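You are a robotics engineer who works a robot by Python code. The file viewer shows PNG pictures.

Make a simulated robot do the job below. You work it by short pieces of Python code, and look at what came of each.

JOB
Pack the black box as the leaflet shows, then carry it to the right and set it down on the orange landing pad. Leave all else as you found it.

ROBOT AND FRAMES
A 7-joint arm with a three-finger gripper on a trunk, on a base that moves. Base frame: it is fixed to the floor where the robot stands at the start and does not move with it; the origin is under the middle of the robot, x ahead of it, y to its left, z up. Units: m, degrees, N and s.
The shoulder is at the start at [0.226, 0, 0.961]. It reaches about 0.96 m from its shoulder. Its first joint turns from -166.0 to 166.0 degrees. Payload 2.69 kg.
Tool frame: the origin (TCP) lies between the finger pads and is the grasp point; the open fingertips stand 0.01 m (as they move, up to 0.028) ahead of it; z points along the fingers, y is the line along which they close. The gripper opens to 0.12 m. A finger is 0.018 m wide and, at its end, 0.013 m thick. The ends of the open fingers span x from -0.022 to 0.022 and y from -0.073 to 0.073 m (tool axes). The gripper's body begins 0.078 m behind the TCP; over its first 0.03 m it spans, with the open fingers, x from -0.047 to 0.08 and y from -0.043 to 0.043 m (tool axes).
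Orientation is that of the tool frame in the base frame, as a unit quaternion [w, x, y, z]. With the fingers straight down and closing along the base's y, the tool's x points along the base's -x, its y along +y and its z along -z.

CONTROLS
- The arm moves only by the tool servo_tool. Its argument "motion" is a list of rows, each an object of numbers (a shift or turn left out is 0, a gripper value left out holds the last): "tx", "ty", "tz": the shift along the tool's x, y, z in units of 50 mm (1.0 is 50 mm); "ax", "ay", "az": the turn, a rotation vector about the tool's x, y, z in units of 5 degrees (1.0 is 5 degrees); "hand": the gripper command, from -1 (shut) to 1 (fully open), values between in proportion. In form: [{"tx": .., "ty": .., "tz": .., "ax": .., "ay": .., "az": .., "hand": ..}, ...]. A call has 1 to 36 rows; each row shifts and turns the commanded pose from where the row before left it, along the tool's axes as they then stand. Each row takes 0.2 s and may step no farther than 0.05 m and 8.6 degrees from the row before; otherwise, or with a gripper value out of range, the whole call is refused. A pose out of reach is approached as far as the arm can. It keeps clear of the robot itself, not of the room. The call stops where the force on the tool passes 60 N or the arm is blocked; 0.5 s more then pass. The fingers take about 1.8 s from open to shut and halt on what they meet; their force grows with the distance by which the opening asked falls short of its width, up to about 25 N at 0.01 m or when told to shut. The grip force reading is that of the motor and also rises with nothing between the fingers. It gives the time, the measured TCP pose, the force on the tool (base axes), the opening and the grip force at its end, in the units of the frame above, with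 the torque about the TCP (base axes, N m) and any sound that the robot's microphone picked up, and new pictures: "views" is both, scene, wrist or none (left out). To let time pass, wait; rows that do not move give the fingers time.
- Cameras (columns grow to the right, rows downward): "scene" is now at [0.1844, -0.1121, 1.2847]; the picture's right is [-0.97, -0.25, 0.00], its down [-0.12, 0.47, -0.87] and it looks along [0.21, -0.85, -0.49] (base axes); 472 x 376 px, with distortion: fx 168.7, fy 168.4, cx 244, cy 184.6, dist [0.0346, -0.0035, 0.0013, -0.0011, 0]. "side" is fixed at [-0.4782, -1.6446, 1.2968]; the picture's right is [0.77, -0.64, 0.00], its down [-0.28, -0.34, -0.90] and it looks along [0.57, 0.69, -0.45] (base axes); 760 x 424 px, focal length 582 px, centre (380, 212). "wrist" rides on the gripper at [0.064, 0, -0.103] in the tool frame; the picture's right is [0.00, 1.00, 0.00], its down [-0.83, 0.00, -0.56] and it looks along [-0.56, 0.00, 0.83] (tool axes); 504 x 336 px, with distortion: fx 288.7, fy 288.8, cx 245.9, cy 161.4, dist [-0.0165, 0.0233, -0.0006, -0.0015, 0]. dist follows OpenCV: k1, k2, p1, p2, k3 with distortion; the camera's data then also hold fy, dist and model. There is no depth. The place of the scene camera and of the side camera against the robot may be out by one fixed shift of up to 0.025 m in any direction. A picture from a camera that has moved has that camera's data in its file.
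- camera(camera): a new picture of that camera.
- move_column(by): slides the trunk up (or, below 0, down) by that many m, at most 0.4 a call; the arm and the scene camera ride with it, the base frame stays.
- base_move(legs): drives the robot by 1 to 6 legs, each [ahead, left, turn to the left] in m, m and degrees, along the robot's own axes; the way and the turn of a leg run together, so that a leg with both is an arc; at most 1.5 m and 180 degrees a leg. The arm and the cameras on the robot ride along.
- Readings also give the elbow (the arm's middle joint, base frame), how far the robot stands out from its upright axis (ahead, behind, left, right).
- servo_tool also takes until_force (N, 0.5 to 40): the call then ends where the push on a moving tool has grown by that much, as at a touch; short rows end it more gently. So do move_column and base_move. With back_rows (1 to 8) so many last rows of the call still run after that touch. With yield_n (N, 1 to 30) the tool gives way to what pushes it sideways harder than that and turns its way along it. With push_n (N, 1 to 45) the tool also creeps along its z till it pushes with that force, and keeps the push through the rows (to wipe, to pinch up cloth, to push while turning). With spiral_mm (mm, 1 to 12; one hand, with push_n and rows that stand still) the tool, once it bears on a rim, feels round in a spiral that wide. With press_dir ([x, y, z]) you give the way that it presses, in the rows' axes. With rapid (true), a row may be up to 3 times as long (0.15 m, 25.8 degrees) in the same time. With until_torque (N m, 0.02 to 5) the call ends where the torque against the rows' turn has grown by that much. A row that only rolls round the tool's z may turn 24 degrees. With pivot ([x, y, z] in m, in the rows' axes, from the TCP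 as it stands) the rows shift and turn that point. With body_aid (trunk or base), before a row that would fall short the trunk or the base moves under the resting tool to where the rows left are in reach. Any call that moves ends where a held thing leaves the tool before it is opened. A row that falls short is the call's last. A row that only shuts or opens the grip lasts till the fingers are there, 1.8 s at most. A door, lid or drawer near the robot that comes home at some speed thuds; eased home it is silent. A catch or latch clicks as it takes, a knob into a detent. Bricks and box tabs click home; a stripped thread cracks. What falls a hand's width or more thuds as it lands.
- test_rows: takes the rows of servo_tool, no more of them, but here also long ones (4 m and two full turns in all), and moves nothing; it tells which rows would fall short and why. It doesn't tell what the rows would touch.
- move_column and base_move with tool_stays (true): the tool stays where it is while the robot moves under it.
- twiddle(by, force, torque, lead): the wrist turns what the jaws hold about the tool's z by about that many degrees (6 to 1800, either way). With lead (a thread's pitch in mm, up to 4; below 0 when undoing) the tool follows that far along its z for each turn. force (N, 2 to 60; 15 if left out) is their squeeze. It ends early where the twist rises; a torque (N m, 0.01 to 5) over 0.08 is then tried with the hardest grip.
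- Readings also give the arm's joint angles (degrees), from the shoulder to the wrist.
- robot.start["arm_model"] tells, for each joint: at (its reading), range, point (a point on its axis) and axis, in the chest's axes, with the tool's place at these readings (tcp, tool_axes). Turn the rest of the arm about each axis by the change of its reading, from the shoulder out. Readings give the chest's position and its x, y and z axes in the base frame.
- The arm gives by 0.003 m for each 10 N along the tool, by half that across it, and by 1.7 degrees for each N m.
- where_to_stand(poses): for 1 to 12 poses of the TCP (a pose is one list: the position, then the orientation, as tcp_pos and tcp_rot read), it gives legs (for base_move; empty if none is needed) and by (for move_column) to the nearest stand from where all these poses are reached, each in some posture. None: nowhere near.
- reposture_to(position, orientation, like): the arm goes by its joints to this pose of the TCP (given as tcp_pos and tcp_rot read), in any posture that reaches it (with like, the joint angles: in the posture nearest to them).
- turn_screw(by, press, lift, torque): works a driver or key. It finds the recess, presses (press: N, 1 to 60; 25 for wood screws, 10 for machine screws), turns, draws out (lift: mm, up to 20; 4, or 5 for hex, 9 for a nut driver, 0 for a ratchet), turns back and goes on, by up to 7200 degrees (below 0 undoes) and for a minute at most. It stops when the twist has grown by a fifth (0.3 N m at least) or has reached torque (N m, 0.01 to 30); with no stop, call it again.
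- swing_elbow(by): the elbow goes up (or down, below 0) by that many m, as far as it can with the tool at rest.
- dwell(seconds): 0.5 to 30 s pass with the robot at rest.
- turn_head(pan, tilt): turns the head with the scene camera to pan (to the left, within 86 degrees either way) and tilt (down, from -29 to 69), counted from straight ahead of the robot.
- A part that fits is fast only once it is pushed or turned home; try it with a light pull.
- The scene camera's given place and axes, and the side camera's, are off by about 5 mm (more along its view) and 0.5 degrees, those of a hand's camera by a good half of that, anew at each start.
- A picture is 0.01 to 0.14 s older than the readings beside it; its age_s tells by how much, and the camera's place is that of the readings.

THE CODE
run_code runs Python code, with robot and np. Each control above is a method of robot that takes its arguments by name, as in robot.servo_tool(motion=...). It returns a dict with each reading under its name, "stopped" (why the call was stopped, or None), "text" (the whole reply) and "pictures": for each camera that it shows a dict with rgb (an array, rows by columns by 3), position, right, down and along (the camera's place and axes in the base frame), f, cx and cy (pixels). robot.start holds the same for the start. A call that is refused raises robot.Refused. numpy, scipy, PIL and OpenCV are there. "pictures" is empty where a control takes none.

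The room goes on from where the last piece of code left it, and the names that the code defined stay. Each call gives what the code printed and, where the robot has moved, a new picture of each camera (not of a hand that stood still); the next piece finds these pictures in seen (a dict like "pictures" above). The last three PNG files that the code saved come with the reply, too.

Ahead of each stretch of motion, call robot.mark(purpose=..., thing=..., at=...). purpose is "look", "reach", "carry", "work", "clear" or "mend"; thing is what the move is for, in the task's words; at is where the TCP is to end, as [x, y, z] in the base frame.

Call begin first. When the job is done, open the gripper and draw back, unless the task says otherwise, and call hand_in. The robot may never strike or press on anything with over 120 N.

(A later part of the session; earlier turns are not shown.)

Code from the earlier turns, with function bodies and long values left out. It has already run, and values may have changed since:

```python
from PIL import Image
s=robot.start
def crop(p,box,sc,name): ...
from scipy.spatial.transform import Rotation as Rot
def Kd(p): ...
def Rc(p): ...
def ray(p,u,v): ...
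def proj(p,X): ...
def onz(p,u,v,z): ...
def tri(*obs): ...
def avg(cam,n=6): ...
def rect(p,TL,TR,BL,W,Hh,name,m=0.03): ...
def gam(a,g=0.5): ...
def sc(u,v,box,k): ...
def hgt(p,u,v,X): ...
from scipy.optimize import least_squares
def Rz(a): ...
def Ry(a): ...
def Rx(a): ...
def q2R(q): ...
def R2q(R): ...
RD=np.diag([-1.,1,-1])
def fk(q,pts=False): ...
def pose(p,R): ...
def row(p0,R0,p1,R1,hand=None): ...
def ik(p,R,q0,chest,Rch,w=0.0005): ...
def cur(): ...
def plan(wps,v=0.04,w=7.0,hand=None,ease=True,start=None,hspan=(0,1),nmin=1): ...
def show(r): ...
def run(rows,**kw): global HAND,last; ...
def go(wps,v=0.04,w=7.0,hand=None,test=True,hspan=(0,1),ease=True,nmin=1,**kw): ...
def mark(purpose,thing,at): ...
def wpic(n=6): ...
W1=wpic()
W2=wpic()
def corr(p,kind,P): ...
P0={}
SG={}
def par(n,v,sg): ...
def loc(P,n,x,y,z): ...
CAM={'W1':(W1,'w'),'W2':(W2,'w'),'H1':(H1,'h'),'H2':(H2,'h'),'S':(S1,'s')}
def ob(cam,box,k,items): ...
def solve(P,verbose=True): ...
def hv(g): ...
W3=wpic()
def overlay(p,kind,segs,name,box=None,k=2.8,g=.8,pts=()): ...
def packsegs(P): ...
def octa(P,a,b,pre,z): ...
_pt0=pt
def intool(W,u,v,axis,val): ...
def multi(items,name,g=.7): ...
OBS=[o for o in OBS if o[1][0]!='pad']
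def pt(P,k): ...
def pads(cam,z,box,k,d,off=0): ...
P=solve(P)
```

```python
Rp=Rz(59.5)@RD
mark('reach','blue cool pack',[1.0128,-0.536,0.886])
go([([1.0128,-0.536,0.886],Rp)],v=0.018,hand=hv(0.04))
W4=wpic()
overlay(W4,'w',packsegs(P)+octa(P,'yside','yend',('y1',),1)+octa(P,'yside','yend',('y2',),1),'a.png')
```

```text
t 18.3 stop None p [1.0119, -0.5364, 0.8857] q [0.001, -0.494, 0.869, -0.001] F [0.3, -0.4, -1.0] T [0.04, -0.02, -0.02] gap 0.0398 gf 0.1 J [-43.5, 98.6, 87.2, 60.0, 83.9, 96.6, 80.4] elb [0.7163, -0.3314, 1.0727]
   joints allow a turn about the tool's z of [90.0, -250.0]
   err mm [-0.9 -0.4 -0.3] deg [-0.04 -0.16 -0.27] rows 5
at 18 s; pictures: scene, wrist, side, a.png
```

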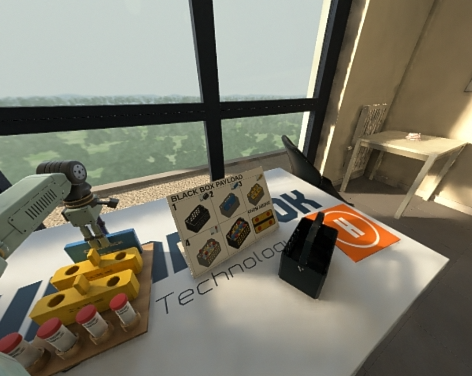

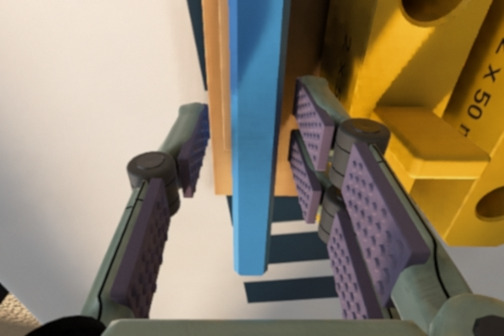

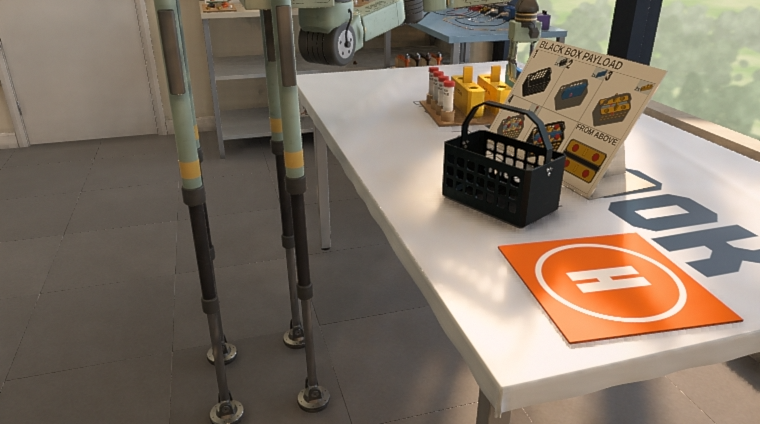

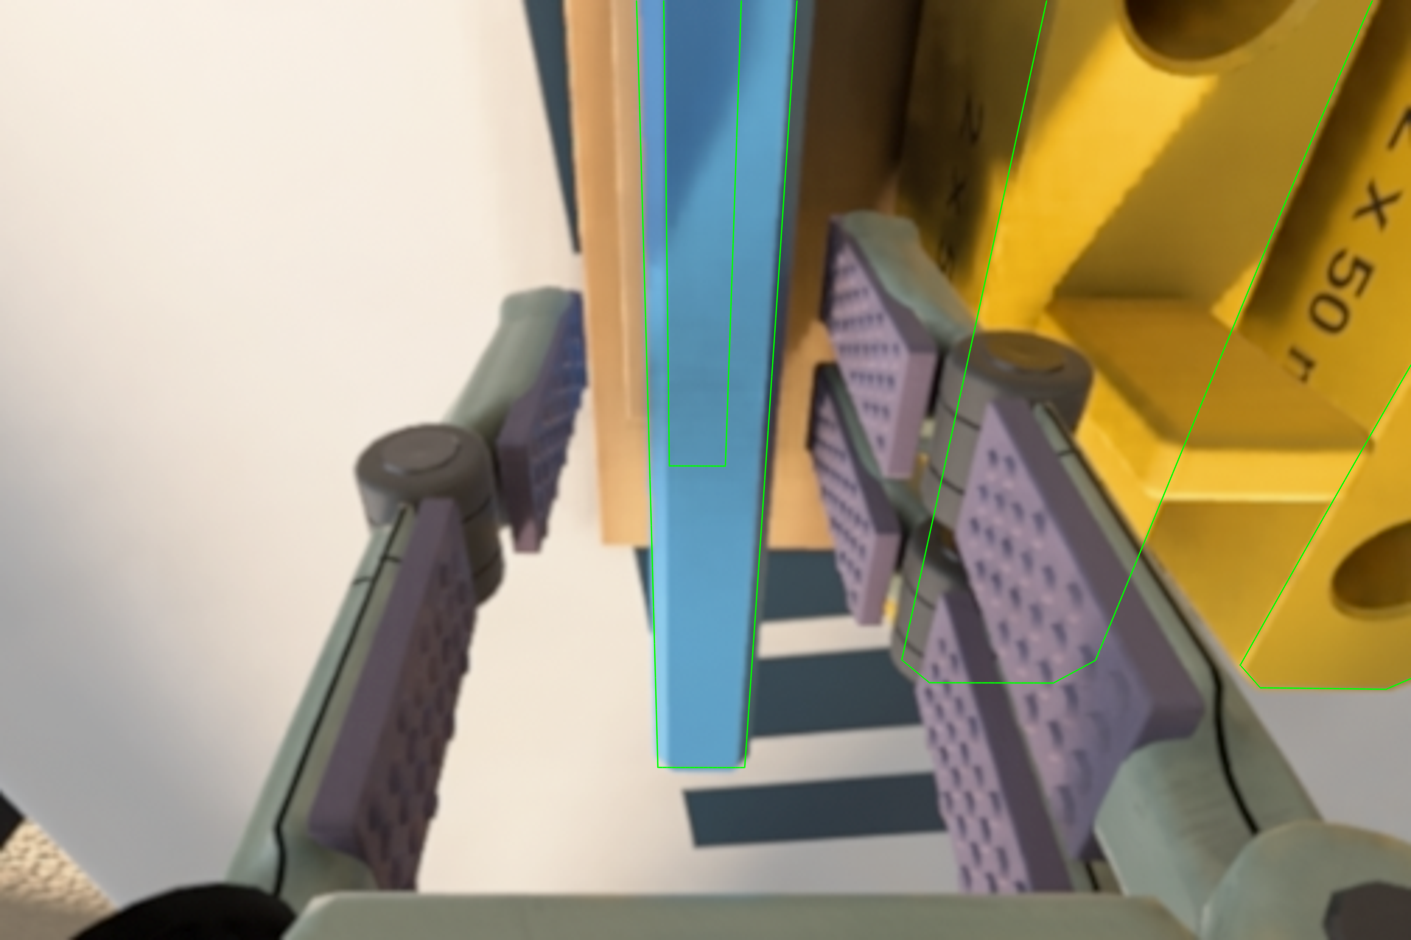

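```python
run([{'hand':-1.0}])
W5=wpic();G_pack=cur()
mark('carry','blue cool pack',[0.39,-0.954,0.885])
p,R=cur()
go([(p+[0,0,0.05],Rp)],v=0.02)
W6=wpic()
multi([(W5,(130,0,380,336),2.8),(W6,(130,0,380,336),2.8)],'a.png')
```

```text
t 19.3 stop None p [1.0119, -0.5363, 0.8856] q [0.001, -0.494, 0.869, -0.001] F [-0.7, 1.4, 0.7] T [-0.01, 0.04, 0.0] gap 0.021 gf 25.3 J [-43.5, 98.6, 87.2, 60.0, 83.9, 96.6, 80.4] elb [0.7163, -0.3314, 1.0727]
   mean force [-0.19, -0.09, 0.16]
   joints allow a turn about the tool's z of [90.0, -250.0]
t 20.5 stop None p [1.0126, -0.5386, 0.9346] q [-0.002, -0.498, 0.867, 0.0] F [0.2, -0.6, -3.2] T [0.01, 0.0, -0.03] gap 0.021 gf 25.0 J [-41.8, 102.4, 85.5, 55.7, 82.1, 100.5, 81.9] elb [0.713, -0.3442, 1.0991]
   joints allow a turn about the tool's z of [90.0, -260.0]
   err mm [ 0.7 -2.3 -1. ] deg [-0.11  0.2   0.25] rows 4
at 21 s; pictures: scene, wrist, side, a.png
```

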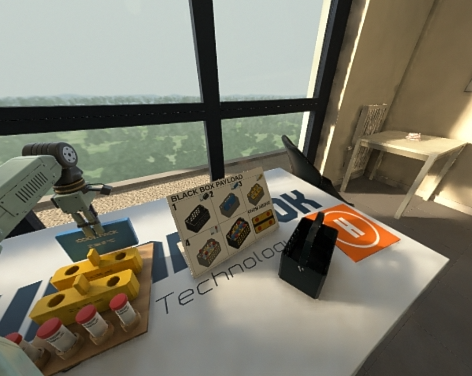

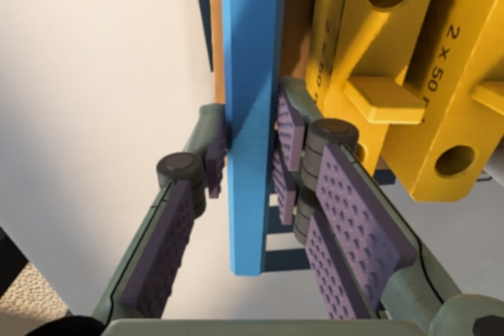

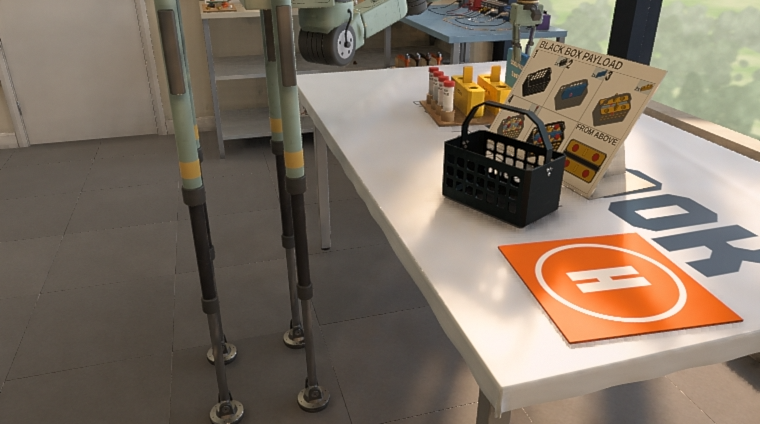

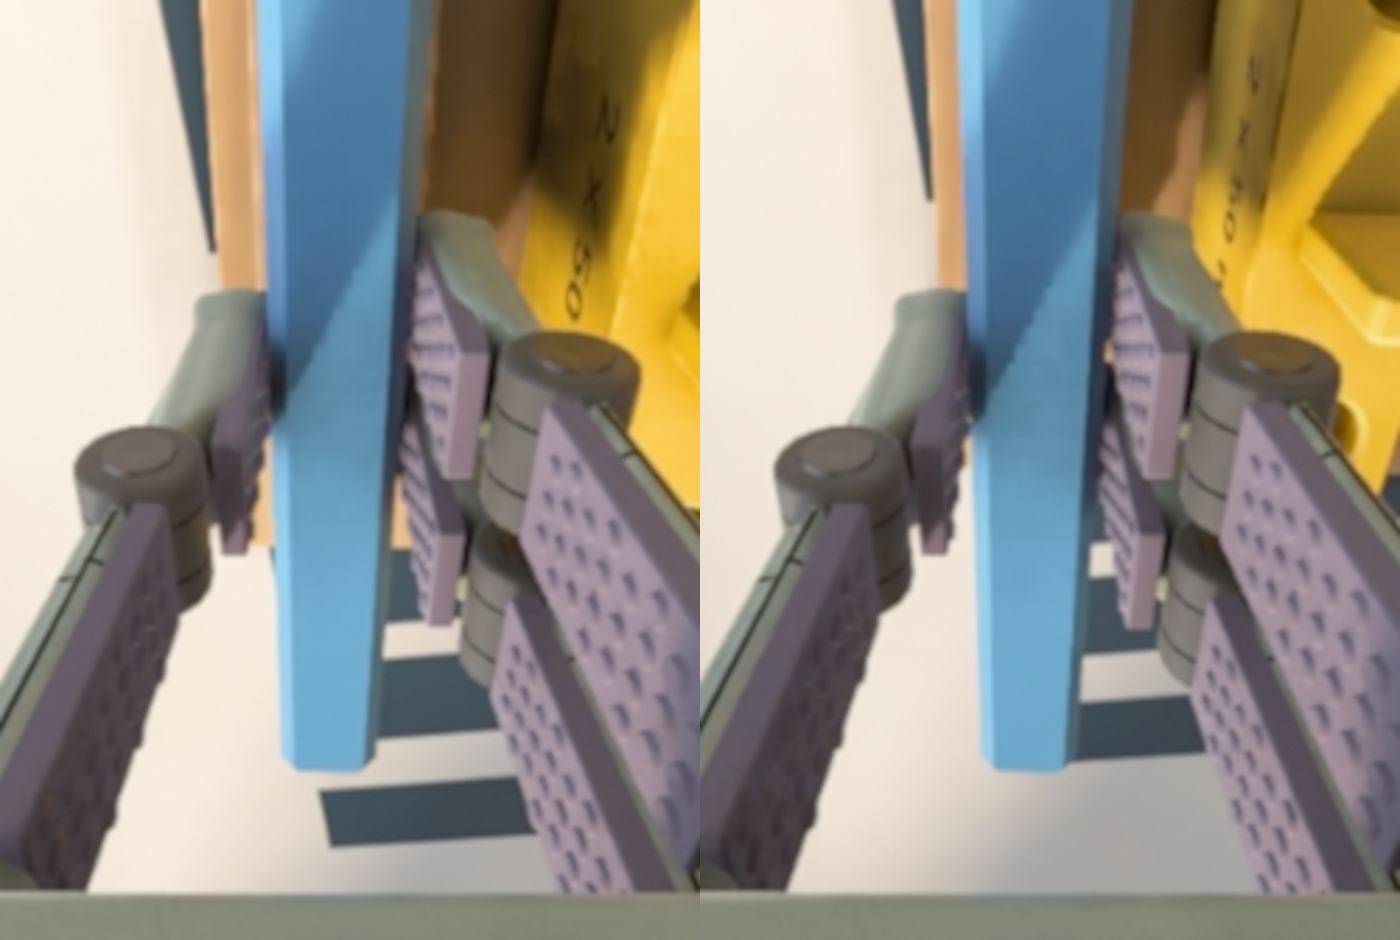

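```python
def BX(x,y,z): return loc(P,'b',x,y,z)
def Rpk(th): return Rz(P['ba'])@Ry(-th)@Rz(90)@RD
PB=0.1265
def packpose(th,along,x0=0.0,y0=0.0):
    R=Rpk(th);return BX(x0,y0,0.006)-R[:,2]*(PB+along),R
E=packpose(14.5,0.135)
print(E[0])
wps=[([1.00,-0.533,1.02],Rp),([0.92,-0.52,1.055],Rz(61)@RD),([0.64,-0.58,1.055],Rz(72)@RD),([0.385,-0.745,1.05],Rz(-3)@Ry(-7)@Rz(90)@RD),([0.358,-0.87,1.035],Rpk(12)),E]
rows=plan(wps,v=0.038)
def unroll(rows,start=None):
    p,R=start or cur();o=[]
    for x in rows:
        p=p+R@np.array([x.get('tx',0),x.get('ty',0),x.get('tz',0)])*.05;R=R@Rot.from_rotvec(np.radians(5*np.array([x.get('ax',0),x.get('ay',0),x.get('az',0)]))).as_matrix();o.append((p,R))
    return o
def toB(X): return (np.array(X)-BX(0,0,0))@Rz(P['ba'])
for p,R in unroll(rows): print(p, toB(p+R@[0.093,-0.011,PB]))
print(robot.test_rows(motion=rows)['text'])
for n,uv,x in[('knuckle t out',(775,470),.009),('knuckle a out',(1340,380),.022),('tip out t',(897,300),.008),('tip out a',(1190,228),.021),('mid out a',(1215,300),.021),('prox out t',(700,640),.006)]:
    print(n,intool(W6,*sc(uv[0]-700,uv[1],(130,0),2.8),0,x))
print(intool(W6,89,315,0,.006),intool(W6,160,190,0,.006))
```

```text
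[ 0.3613 -0.9559  1.0152]
[ 1.0121 -0.5381  0.953 ] [0.5611 0.3054 0.0707]
[ 1.0083 -0.5362  0.9895] [0.5574 0.3076 0.1071]
[ 0.9974 -0.5322  1.0242] [0.5469 0.3122 0.1416]
[ 0.9674 -0.5255  1.0438] [0.5181 0.3197 0.1613]
[ 0.9324 -0.5206  1.054 ] [0.4842 0.3257 0.1714]
[ 0.8957 -0.5207  1.055 ] [0.4493 0.3263 0.1724]
[ 0.859  -0.5242  1.055 ] [0.4147 0.3235 0.1724]
[ 0.8227 -0.5299  1.055 ] [0.3802 0.3184 0.1724]
[ 0.7866 -0.5374  1.055 ] [0.346  0.3117 0.1724]
[ 0.7509 -0.5463  1.055 ] [0.312  0.3037 0.1724]
[ 0.7154 -0.5562  1.055 ] [0.2783 0.2946 0.1724]
[ 0.6802 -0.5669  1.055 ] [0.2449 0.2847 0.1724]
[ 0.6452 -0.5783  1.055 ] [0.2117 0.2743 0.1724]
[ 0.6104 -0.5904  1.0549] [0.1808 0.2626 0.1724]
[ 0.5762 -0.604   1.0548] [0.1505 0.2497 0.1723]
[ 0.5425 -0.6189  1.0545] [0.1205 0.2355 0.1721]
[ 0.5096 -0.6354  1.054 ] [0.0912 0.2198 0.1719]
[ 0.4777 -0.6538  1.0535] [0.0629 0.2023 0.1716]
[ 0.4473 -0.6745  1.0528] [0.0362 0.1826 0.1712]
[ 0.4192 -0.6982  1.0519] [0.0119 0.1599 0.1707]
[ 0.3954 -0.7262  1.0508] [-0.0077  0.1329  0.1701]
[ 0.3794 -0.7592  1.0491] [-0.0188  0.1008  0.1691]
[ 0.3687 -0.7942  1.0456] [-0.0252  0.0667  0.1663]
[ 0.3614 -0.83    1.041 ] [-0.0289  0.0319  0.1625]
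[ 0.358  -0.8663  1.0356] [-0.0284 -0.0034  0.158 ]
[ 0.3582 -0.9024  1.0287] [-0.0272 -0.0395  0.1519]
[ 0.3596 -0.9382  1.02  ] [-0.0251 -0.0752  0.1439]
[ 0.3613 -0.9559  1.0152] [-0.0232 -0.093   0.1395]
every row is in reach
knuckle t out [ 0.009  -0.0294 -0.0292]
knuckle a out [ 0.022   0.0287 -0.0315]
tip out t [ 0.008  -0.0228  0.0202]
tip out a [0.021  0.0223 0.0179]
mid out a [ 0.021   0.0208 -0.0095]
prox out t [ 0.006  -0.0308 -0.0512]
[ 0.006  -0.031  -0.0728] [ 0.006  -0.0269 -0.0364]
at 21 s; pictures: scene, wrist, side
```

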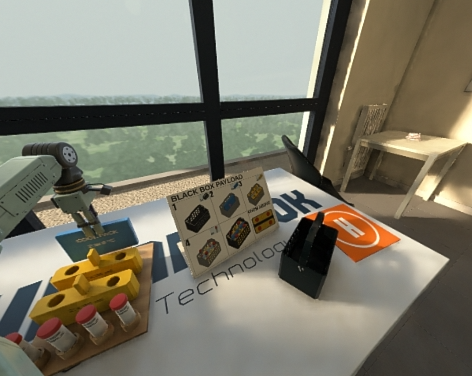

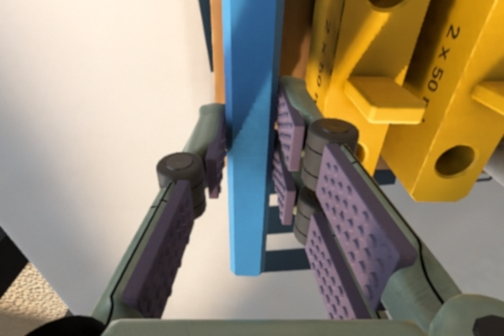

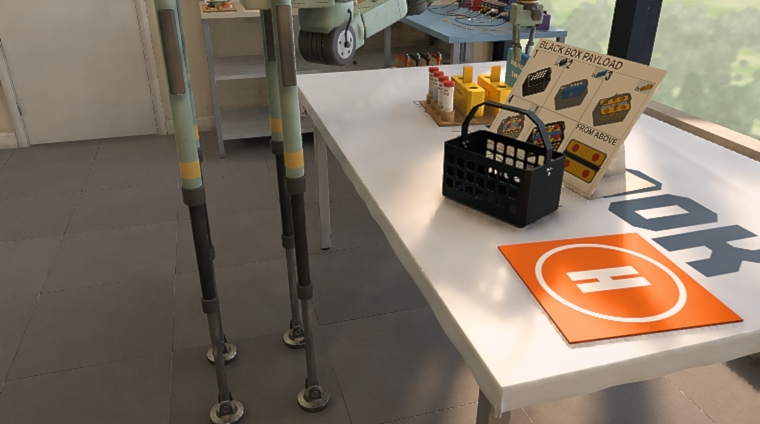

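```python
for W in (W1,W2,W3,W4,W5,W6):
    print(W['R'].T@(W['position']-W['tcp']), np.degrees(Rot.from_matrix((W['R'].T@Rc(W).T)@(W5['R'].T@Rc(W5).T).T).as_rotvec()))
w=s['pictures']['wrist'];print(q2R(s['tcp_rot']).T@(w['position']-np.array(s['tcp_pos'])))
r=robot.camera(camera='wrist');print(r.keys(),r['text'])
```

```text
[ 0.0639  0.0005 -0.104 ] [ 0.0478 -0.0657  0.0954]
[ 0.0619  0.001  -0.1024] [-0.0361 -0.1451  0.1718]
[ 0.0647 -0.0015 -0.1031] [ 0.0449 -0.0532  0.0099]
[ 0.0646 -0.0017 -0.1034] [ 0.0049 -0.0012  0.0014]
[ 0.0647 -0.0018 -0.1033] [ 0.  0. -0.]
[ 0.062   0.0003 -0.1038] [ 0.2316 -0.1191  0.0371]
[ 0.0655  0.0008 -0.1026]
dict_keys(['stopped', 'text', 'taken', 'pictures']) taken
at 21 s; pictures: none, as the robot has not moved
```

```python
Ws=[W1,W2,W3,W4,W6]
Rm=Rot.from_matrix([W['R'].T@Rc(W).T for W in Ws]).mean().as_matrix();tm=np.array([0.064,0,-0.103])
print(Rm)
def camtcp(W):
    R=Rot.from_matrix(Rc(W).T).as_matrix()@Rm.T;return W['position']-R@tm,R
tg=[None,([0.80,-0.565,1.04],Rz(45)@RD),([1.010,-0.5385,0.945],Rz(59.3)@RD),([1.0128,-0.536,0.886],Rz(59.5)@RD),(W5['tcp']+[0,0,.05],Rz(59.5)@RD)]
C=camtcp(W1)
for i in range(1,5):
    a,b=Ws[i-1],Ws[i];d=a['R'].T@(np.array(tg[i][0])-a['tcp']);dR=a['R'].T@tg[i][1]
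    p,R=camtcp(a);p2,R2=camtcp(b)
    C=(C[0]+C[1]@d,C[1]@dR)
    print('cam step err',(p2-p-R@d)*1e3,np.degrees(Rot.from_matrix(R2@(R@dR).T).as_rotvec()),'| chain cam',(p2-C[0])*1e3,np.degrees(Rot.from_matrix(R2@C[1].T).as_rotvec()),'chain tcp',(b['tcp']-C[0])*1e3)
```

```text
[[ 0.0047 -0.8314 -0.5556]
 [ 1.      0.0042  0.0021]
 [ 0.0006 -0.5556  0.8315]]
cam step err [ 0.0452 -0.8569 -4.0654] [-0.393   0.2989 -0.0502] | chain cam [ 0.0452 -0.8569 -4.0654] [-0.393   0.2989 -0.0502] chain tcp [-0.8139 -3.1672 -3.5257]
cam step err [ 0.1417 -1.7217  2.9827] [ 0.2409 -0.1796 -0.0601] | chain cam [-0.2664 -3.3937 -2.3862] [-0.1518  0.1196 -0.1103] chain tcp [-1.0944 -2.0654 -2.4225]
cam step err [-0.7943 -0.4767  0.0285] [-0.067  -0.0953 -0.2578] | chain cam [-1.1872 -4.0381 -2.3655] [-0.2185  0.0246 -0.3683] chain tcp [-2.0948 -2.6212 -2.7291]
cam step err [ 0.7885  0.8851 -0.5379] [-0.1269 -0.0564  0.2103] | chain cam [-0.377  -2.9632 -2.9036] [-0.3453 -0.0326 -0.1581] chain tcp [-1.447  -4.7642 -3.7291]
at 21 s; pictures: none, as the robot has not moved
```

```python
for W in (W1,W2,W3,W4,W5,W6): W['tcp'],W['R']=camtcp(W)
def cur(): return camtcp(robot.camera(camera='wrist')['pictures']['wrist'])
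par('oz55',0,.0003);par('oz120',0,.0003);par('z120',.010,.001);par('z55',.0275,.001)
P=solve(P)
E=packpose(14.5,0.135);print(E[0])
wps[-1]=E
mark('carry','blue cool pack',packpose(14.5,0)[0])
go(wps,v=0.036)
W7=wpic();H7=avg('scene');S7=avg('side')
def boxsegs(P):
    c=[pt(P,('h',a,b)) for a,b in((1,1),(1,-1),(-1,-1),(-1,1))]
    return octa(P,'bside','bend',(),1)+[(c[i],c[(i+1)%4]) for i in range(4)]
overlay(W7,'w',boxsegs(P)+octa(P,'bside','bend',(),0),'a.png',g=.5)
```

```text
w_x=-0.0030(0.0003) w_rx=-0.2135(0.0758) w_y=0.0005(0.0004) w_ry=-0.2825(0.0847) w_z=0.0034(0.0019) w_rz=0.1699(0.0468) h_x=0.0039(0.0043) h_rx=0.0575(0.1788) h_y=0.0052(0.0052) h_ry=0.0550(0.1620) h_z=-0.0063(0.0038) h_rz=0.0278(0.1079) s_x=0.0048(0.0030) s_rx=-0.1716(0.0840) s_y=0.0160(0.0029) s_ry=-0.0744(0.1131) s_z=0.0049(0.0048) s_rz=-0.1766(0.1495) hs_x=0.0005(0.0039) hs_y=-0.0059(0.0032) hs_z=-0.0130(0.0061) zt=0.7557(0.0022) tray=0.0031(0.0016) v0x=0.8439(0.0008) v0y=-0.3296(0.0012) v1x=0.8123(0.0008) v1y=-0.3820(0.0009) v2x=0.7807(0.0007) v2y=-0.4351(0.0008) v3x=0.7494(0.0007) v3y=-0.4880(0.0008) vh=0.1130(0.0011) vr=0.0175(0.0100) y1x=0.8716(0.0005) y1y=-0.4486(0.0007) y1a=-30.6355(0.1573) y2x=0.9471(0.0006) y2y=-0.4949(0.0007) y2a=-30.5799(0.1678) px=1.0130(0.0007) py=-0.5358(0.0009) pa=-30.4075(0.2851) yL=0.1022(0.0003) yW=0.0251(0.0002) yH=0.0838(0.0010) yc=0.0087(0.0003) yh=0.0598(0.0003) yr=0.0150(0.0300) tW=0.0155(0.0007) tT=0.0047(0.0002) tH=0.1330(0.0011) pL=0.0924(0.0005) pT=0.0096(0.0003) pH=0.1177(0.0012) bx=0.4266(0.0013) by=-0.9533(0.0005) ba=2.4141(0.1181) bL=0.1081(0.0005) bW=0.0654(0.0005) bH=0.1181(0.0008) bc=0.0081(0.0003) hH=0.2053(0.0010) hW=0.0087(0.0003) hF=0.0523(0.0003) trAx=0.7017(0.0008) trAy=-0.5016(0.0008) trBx=0.8320(0.0023) trBy=-0.2810(0.0022) trCx=0.9746(0.0011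) trCy=-0.6637(0.0011) padAx=0.5221(0.0019) padAy=-1.2112(0.0017) pw=0.0086(0.0001) po=0.0131(0.0002) pg=-0.0000(0.0010) z120=0.0099(0.0007) z55=0.0273(0.0007) gz120=0.0022(0.0009) gz55=0.0024(0.0004) plen=0.0473(0.0007) sz55=-0.0018(0.0002) sz120=-0.0013(0.0002) oz55=-0.0001(0.0002) oz120=0.0001(0.0002)
S ('T', 'trA') [-0.1182 -1.0652]
W2 ('p', 1, 1, 1) [-1.921   0.1751]
W2 ('yend', 'y1', -1, -1, 0) [-1.3158 -0.7364]
W1 ('bside', -1, -1, 1) [-1.0112 -0.0546]
W1 ('bside', -1, 1, 0) [ 1.115  -0.2067]
W1 ('h', 1, -1) [ 1.6067 -0.1975]
W1 ('T', 'padA') [-1.0825  0.4588]
S ('bside', -1, 1, 0) [-0.7991  0.9085]
S ('bend', 1, -1, 0) [0.1863 1.5462]
S ('bside', -1, 1, 1) [-0.2502  0.9994]
S ('h', -1, -1) [1.7427 0.292 ]
S ('h', 1, -1) [1.4156 0.2089]
S ('T', 'padA') [-0.7255 -1.7519]
W1 ('pad', 'W1', 't-', 'z120') [-0.8694 -0.785 ]
W1 ('pad', 'W1', 't-r', 'z120') [-0.2312  1.1106]
[ 0.3611 -0.956   1.0149]
t 26.9 stop None p [0.3597, -0.9559, 1.0146] q [-0.09, 0.716, -0.687, 0.086] F [0.7, -1.4, -5.1] T [-0.01, 0.07, -0.01] gap 0.021 gf 24.6 J [28.0, 117.9, 86.8, 83.7, 72.1, 106.5, -47.6] elb [0.5406, -0.6909, 1.1887]
   joints allow a turn about the tool's z of [220.0, -120.0]
   err mm [-1.6  0.7  0.6] deg [ 0.05  0.18 -0.15] rows 29
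at 27 s; pictures: scene, wrist, side, a.png
```

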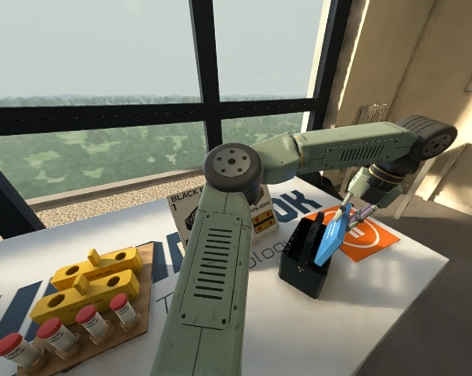

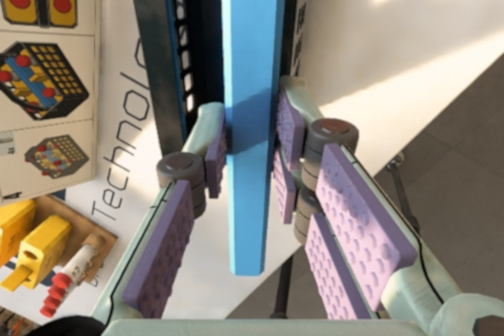

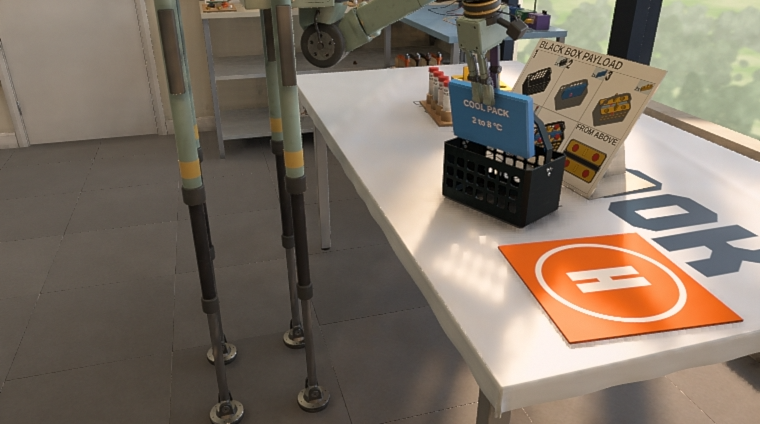

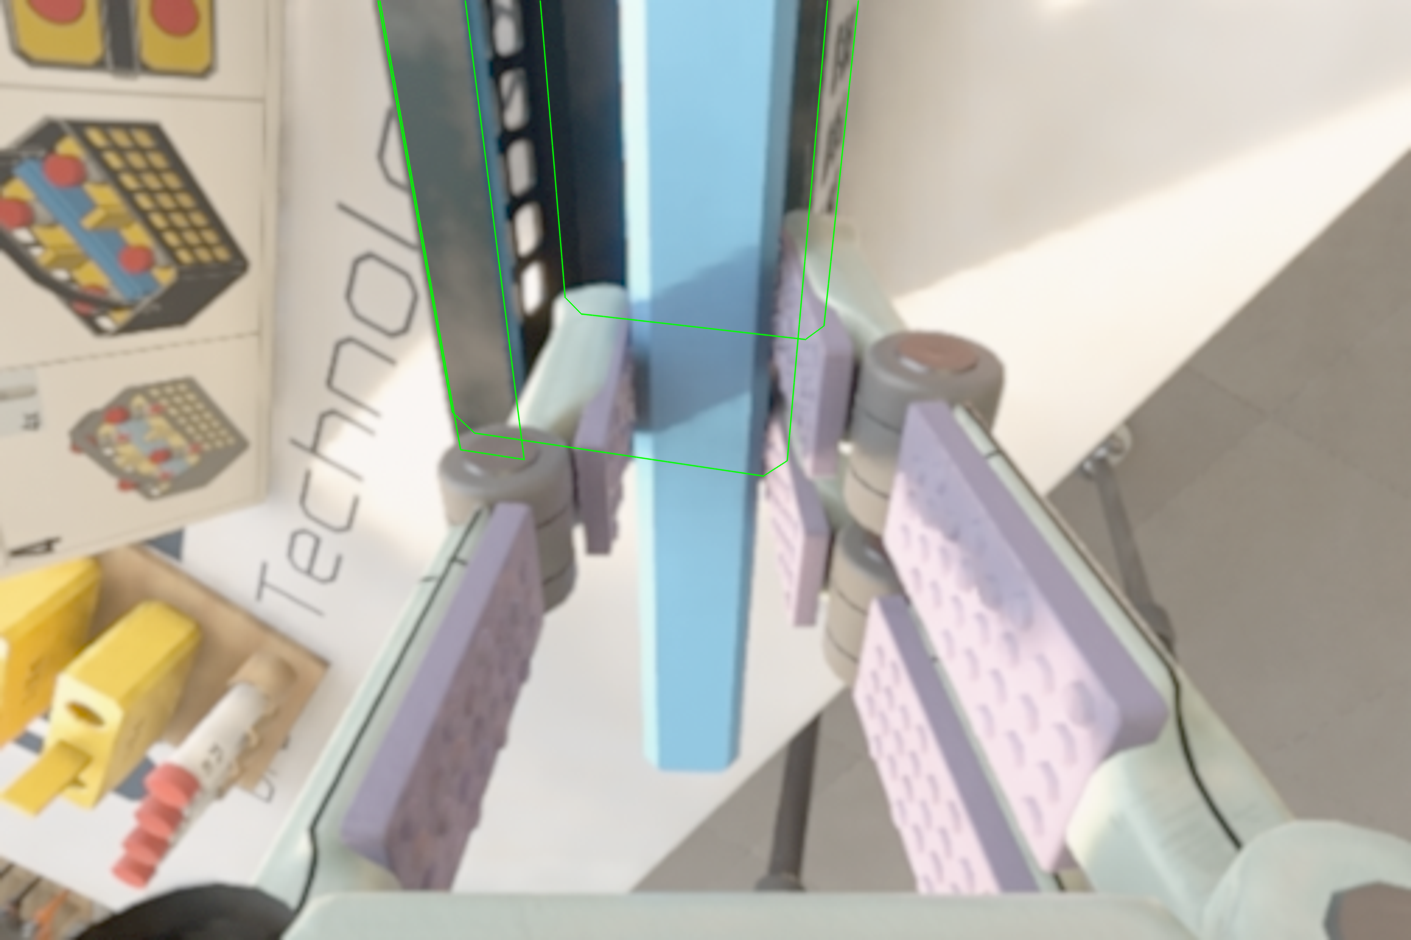

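```python
def heldpack(p,R):
    o=[]
    for z in(0.009,PB):
        c=[p+R@np.array([a*.0925,b*.011,z]) for a,b in((1,1),(1,-1),(-1,-1),(-1,1))];o+=[(c[i],c[(i+1)%4]) for i in range(4)]
    return o
crop(gam(W7['rgb'],.5),(125,0,325,160),7,'a.png')
overlay(S7,'s',boxsegs(P)+heldpack(W7['tcp'],W7['R']),'b.png',box=(430,50,580,200),k=7,g=.55)
overlay(H7,'h',boxsegs(P)+heldpack(W7['tcp'],W7['R']),'c.png',box=(270,170,400,305),k=8,g=.55)
```

```text
at 27 s; pictures: a.png, b.png, c.png
```

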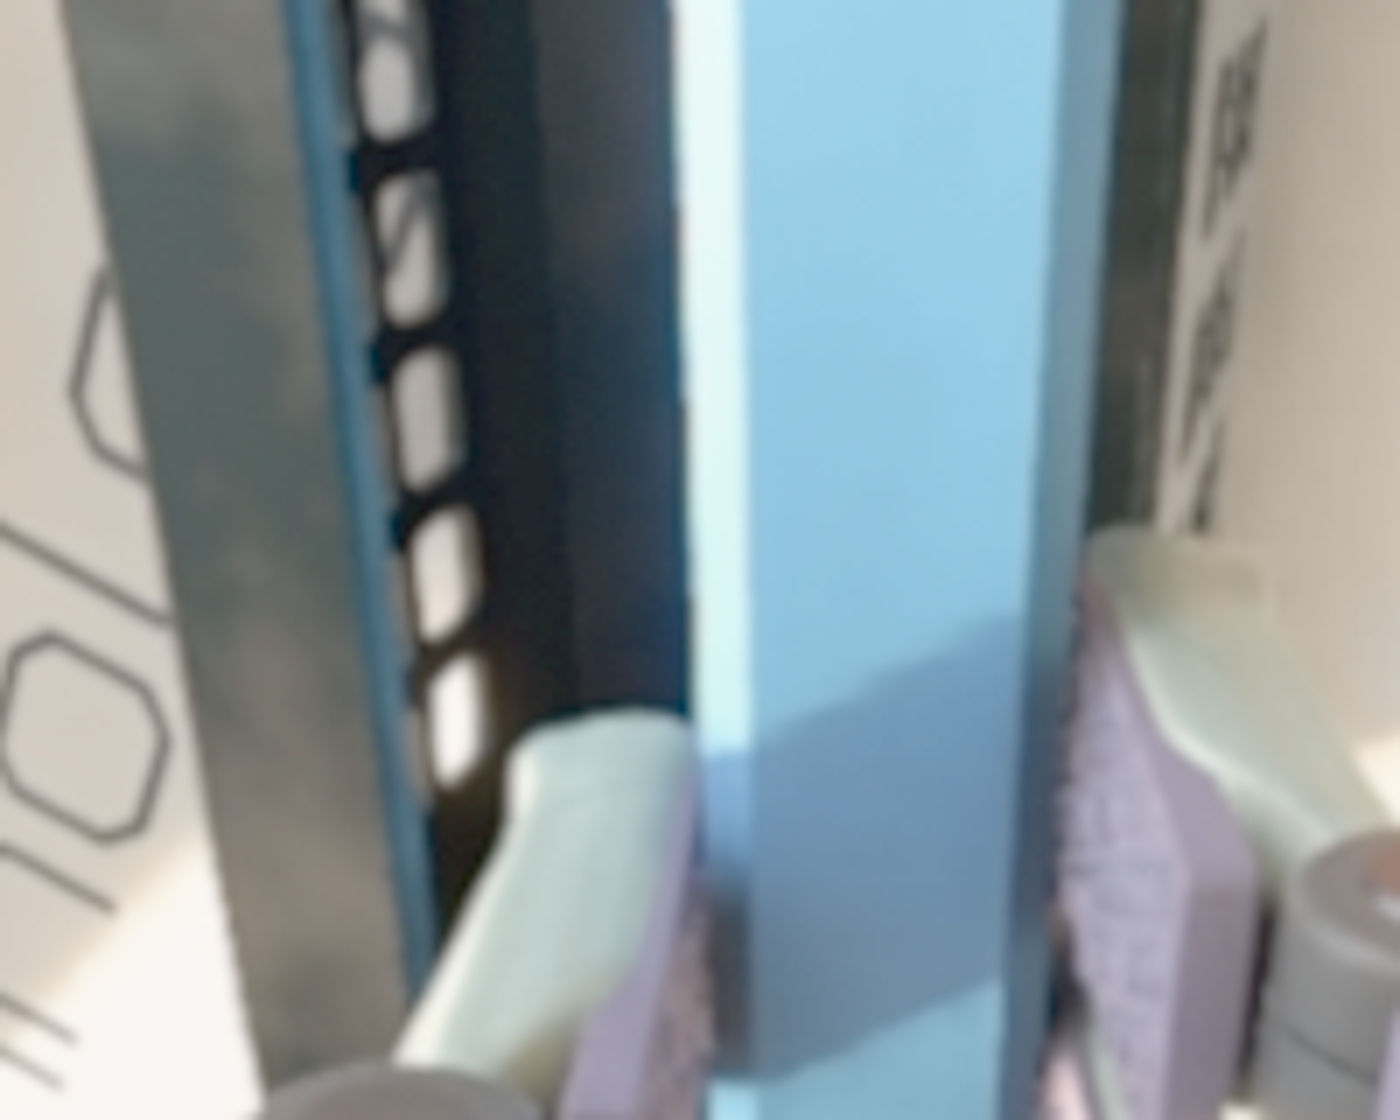

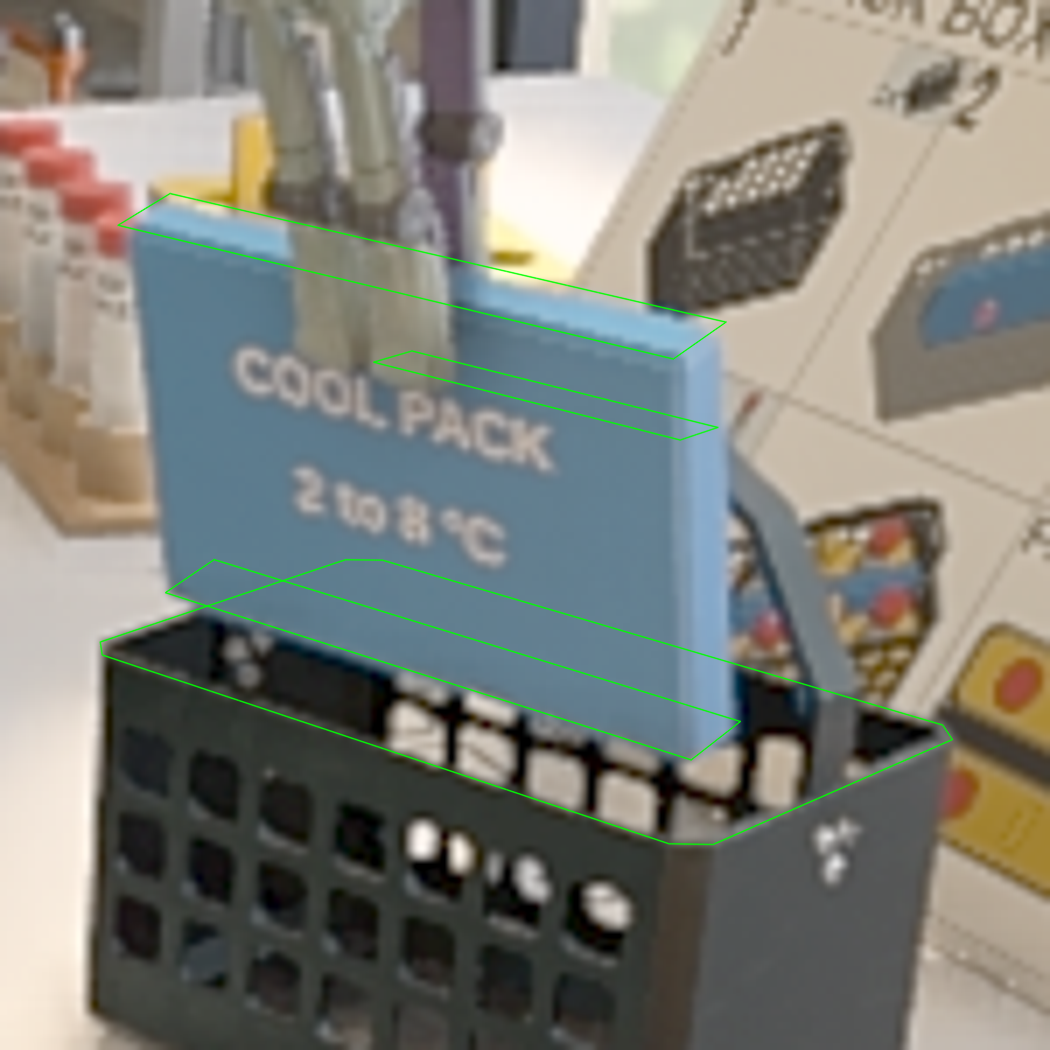

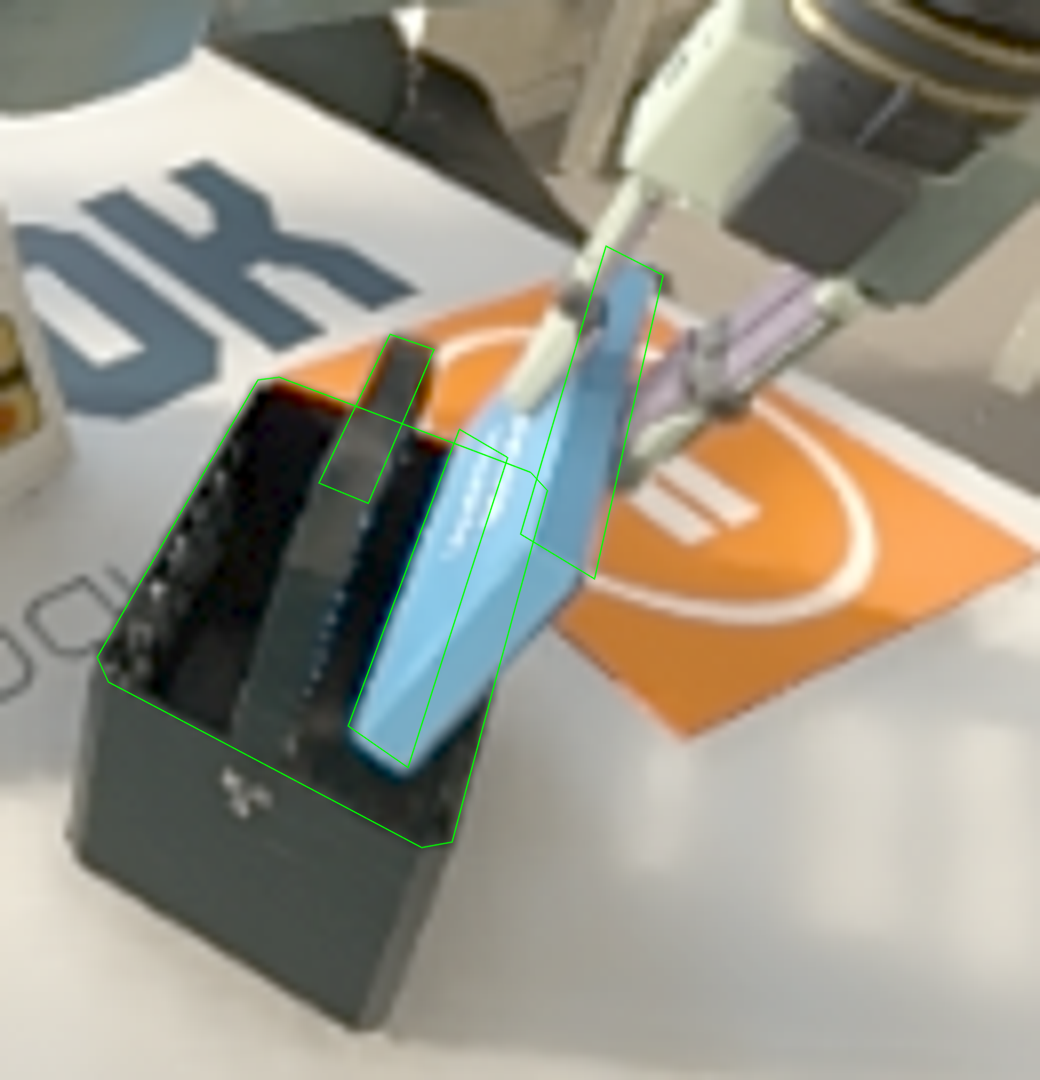

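```python
LOBS=[]
par('bt',.003,.001);par('bf',.003,.0015);par('ht',.004,.002)
_pt1=pt
def pt(P,k):
    if callable(k): return k(P)
    return _pt1(P,k)
def lob(cam,box,k,ka,kb,uvs):
    for uv in uvs: LOBS.append((cam,ka,kb,sc(*uv,box,k)))
def camQ(c,Q):
    p,kind=CAM[c];q=corr(p,kind,Q)
    if c+'_dx' in Q: q['position']=q['position']+np.array([Q[c+'_d'+a] for a in 'xyz'])
    return q
def lres(q,Q,z):
    o,r=ray(q,*z[3]);n=np.cross(pt(Q,z[1])-o,pt(Q,z[2])-o);return n@r/np.linalg.norm(n)*q['f']
def solve(P,verbose=True,only=None):
    names=list(P0);sg=np.array([SG[n] for n in names]);x0=np.array([P0[n] for n in names])
    def f(x):
        Q=dict(zip(names,x0+x*sg));res=[]
        for c in CAM:
            q=camQ(c,Q);o=[z for z in OBS if z[0]==c]
            if o: res.append((proj(q,np.array([pt(Q,z[1]) for z in o]))-np.array([z[2] for z in o])).ravel()/0.5)
            res.append(np.array([lres(q,Q,z) for z in LOBS if z[0]==c])/0.3)
        return np.r_[np.concatenate(res),x]
    o=least_squares(f,(np.array([P.get(n,P0[n]) for n in names])-x0)/sg,loss='soft_l1',f_scale=2,max_nfev=25)
    Q=dict(zip(names,x0+o.x*sg));sd=np.sqrt(np.diag(np.linalg.inv(o.jac.T@o.jac)))*sg
    if verbose:
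        print(' '.join(f'{n}={Q[n]:.4f}({e:.4f})' for n,e in zip(names,sd) if only is None or n.startswith(only)))
        for c,k,uv in OBS:
            e=proj(camQ(c,Q),pt(Q,k))[0]-uv
            if np.linalg.norm(e)>1.5: print(c,k,e)
        print('lines',np.array([lres(camQ(z[0],Q),Q,z) for z in LOBS]).round(1))
    return Q
CAM['W7']=(W7,'w')
for c in('W1','W2','W7'):
    for a in 'xyz': par(c+'_d'+a,0,.0005)
b7=(125,0)
lob('W7',b7,7,('h',1,-1),('h',1,1),[(60,0),(263,1080)])
lob('W7',b7,7,('h',-1,-1),('h',-1,1),[(280,0),(405,1000)])
lob('W7',b7,7,('bside',-1,-1,1),('bside',-1,1,1),[(1203,0),(1160,500)])
lob('W7',b7,7,lambda P:loc(P,'b',P['bW']-P['bt'],-.1,P['bf']),lambda P:loc(P,'b',P['bW']-P['bt'],.1,P['bf']),[(530,0),(580,680)])
lob('W7',b7,7,lambda P:loc(P,'b',-P['hW'],-.1,P['hH']-P['ht']),lambda P:loc(P,'b',-P['hW'],.1,P['hH']-P['ht']),[(322,0),(438,930)])
lob('W1',(80,15),5.5,lambda P:loc(P,'b',-P['bW']+P['bt'],-.1,P['bH']),lambda P:loc(P,'b',-P['bW']+P['bt'],.1,P['bH']),[(250,312),(1140,282)])
ob('W7',(0,0),2.8,[(('T','trA'),(329,665)),(('hole','y1',-1),(86,713))])
P=solve(P,only=('w','b','h','z','W'))
p,R=cur();print(toB(p),toB(p+R[:,2]*PB))
```

```text
w_x=-0.0028(0.0003) w_rx=-0.1076(0.0829) w_y=0.0001(0.0005) w_ry=-0.1465(0.0658) w_z=0.0040(0.0015) w_rz=0.2395(0.0458) h_x=0.0027(0.0042) h_rx=0.0784(0.1788) h_y=0.0043(0.0049) h_ry=0.1199(0.1652) h_z=-0.0050(0.0036) h_rz=0.0074(0.1085) hs_x=-0.0024(0.0036) hs_y=-0.0069(0.0032) hs_z=-0.0119(0.0057) zt=0.7574(0.0018) bx=0.4258(0.0009) by=-0.9535(0.0004) ba=2.5227(0.0987) bL=0.1077(0.0005) bW=0.0652(0.0005) bH=0.1181(0.0009) bc=0.0083(0.0003) hH=0.2055(0.0011) hW=0.0087(0.0001) hF=0.0520(0.0004) z120=0.0095(0.0008) z55=0.0275(0.0008) bt=0.0041(0.0004) bf=-0.0113(0.0021) ht=0.0066(0.0005) W1_dx=-0.0001(0.0003)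 W1_dy=0.0001(0.0003) W1_dz=0.0007(0.0005) W2_dx=-0.0002(0.0004) W2_dy=-0.0007(0.0004) W2_dz=0.0004(0.0005) W7_dx=0.0000(0.0004) W7_dy=0.0005(0.0006) W7_dz=-0.0008(0.0006)
W2 ('yend', 'y1', -1, -1, 0) [-1.2582 -1.0966]
W1 ('bside', -1, 1, 0) [ 1.3499 -0.9908]
S ('bend', 1, -1, 0) [-0.1465  1.5801]
S ('h', -1, -1) [1.7538 0.2118]
S ('T', 'padA') [-0.571  -1.6579]
lines [ 0.4 -0.  -0.1  0.9 -0.2 -0.3 -0.2 -0.3  0.1 -0.2 -0.  -0.2]
[-0.0663  0.001   0.258 ] [-0.035   0.001   0.1355]
at 27 s; pictures: none, as the robot has not moved
```

```python
del LOBS[6:8]
P=solve(P,only=('w','b','h','z'))
E=packpose(14.5,0.03)
go([E],v=0.02)
W8=wpic()
overlay(W8,'w',boxsegs(P),'a.png',g=.5)
p,R=cur();print(toB(p),toB(p+R[:,2]*PB))
```

```text
w_x=-0.0029(0.0003) w_rx=-0.1037(0.0823) w_y=0.0001(0.0005) w_ry=-0.1819(0.0650) w_z=0.0038(0.0015) w_rz=0.2297(0.0456) h_x=0.0030(0.0042) h_rx=0.0718(0.1790) h_y=0.0048(0.0050) h_ry=0.1265(0.1647) h_z=-0.0057(0.0037) h_rz=0.0243(0.1083) hs_x=-0.0011(0.0036) hs_y=-0.0074(0.0032) hs_z=-0.0121(0.0059) zt=0.7579(0.0018) bx=0.4267(0.0009) by=-0.9535(0.0004) ba=2.4996(0.0984) bL=0.1078(0.0005) bW=0.0660(0.0005) bH=0.1176(0.0009) bc=0.0084(0.0003) hH=0.2042(0.0010) hW=0.0087(0.0001) hF=0.0522(0.0003) z120=0.0096(0.0008) z55=0.0274(0.0008) bt=0.0038(0.0003) bf=0.0030(0.0015) ht=0.0068(0.0005)
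W2 ('p', 1, 1, 1) [-1.5432  0.0477]
W2 ('yend', 'y1', -1, -1, 0) [-1.2919 -1.0937]
W1 ('h', 1, -1) [1.6445 0.1458]
S ('h', -1, -1) [1.9417 0.44  ]
S ('h', 1, -1) [1.6061 0.3483]
S ('T', 'padA') [-0.6804 -1.7131]
lines [ 0.3 -0.1 -0.2  0.8 -0.2 -0.4  0.1 -0.2  0.2 -0.1]
t 28.9 stop None p [0.3891, -0.9556, 0.9158] q [-0.09, 0.716, -0.687, 0.086] F [-0.6, -0.2, -4.7] T [0.01, 0.05, -0.03] gap 0.021 gf 24.7 J [23.3, 111.3, 92.2, 92.4, 78.0, 98.2, -49.8] elb [0.5744, -0.6935, 1.1504]
   joints allow a turn about the tool's z of [220.0, -120.0]
   err mm [ 1.2 -0.   0.5] deg [-0.    0.24 -0.32] rows 7
[-0.038  -0.0001  0.158 ] [-0.0068 -0.0002  0.0354]
at 29 s; pictures: scene, wrist, side, a.png
```

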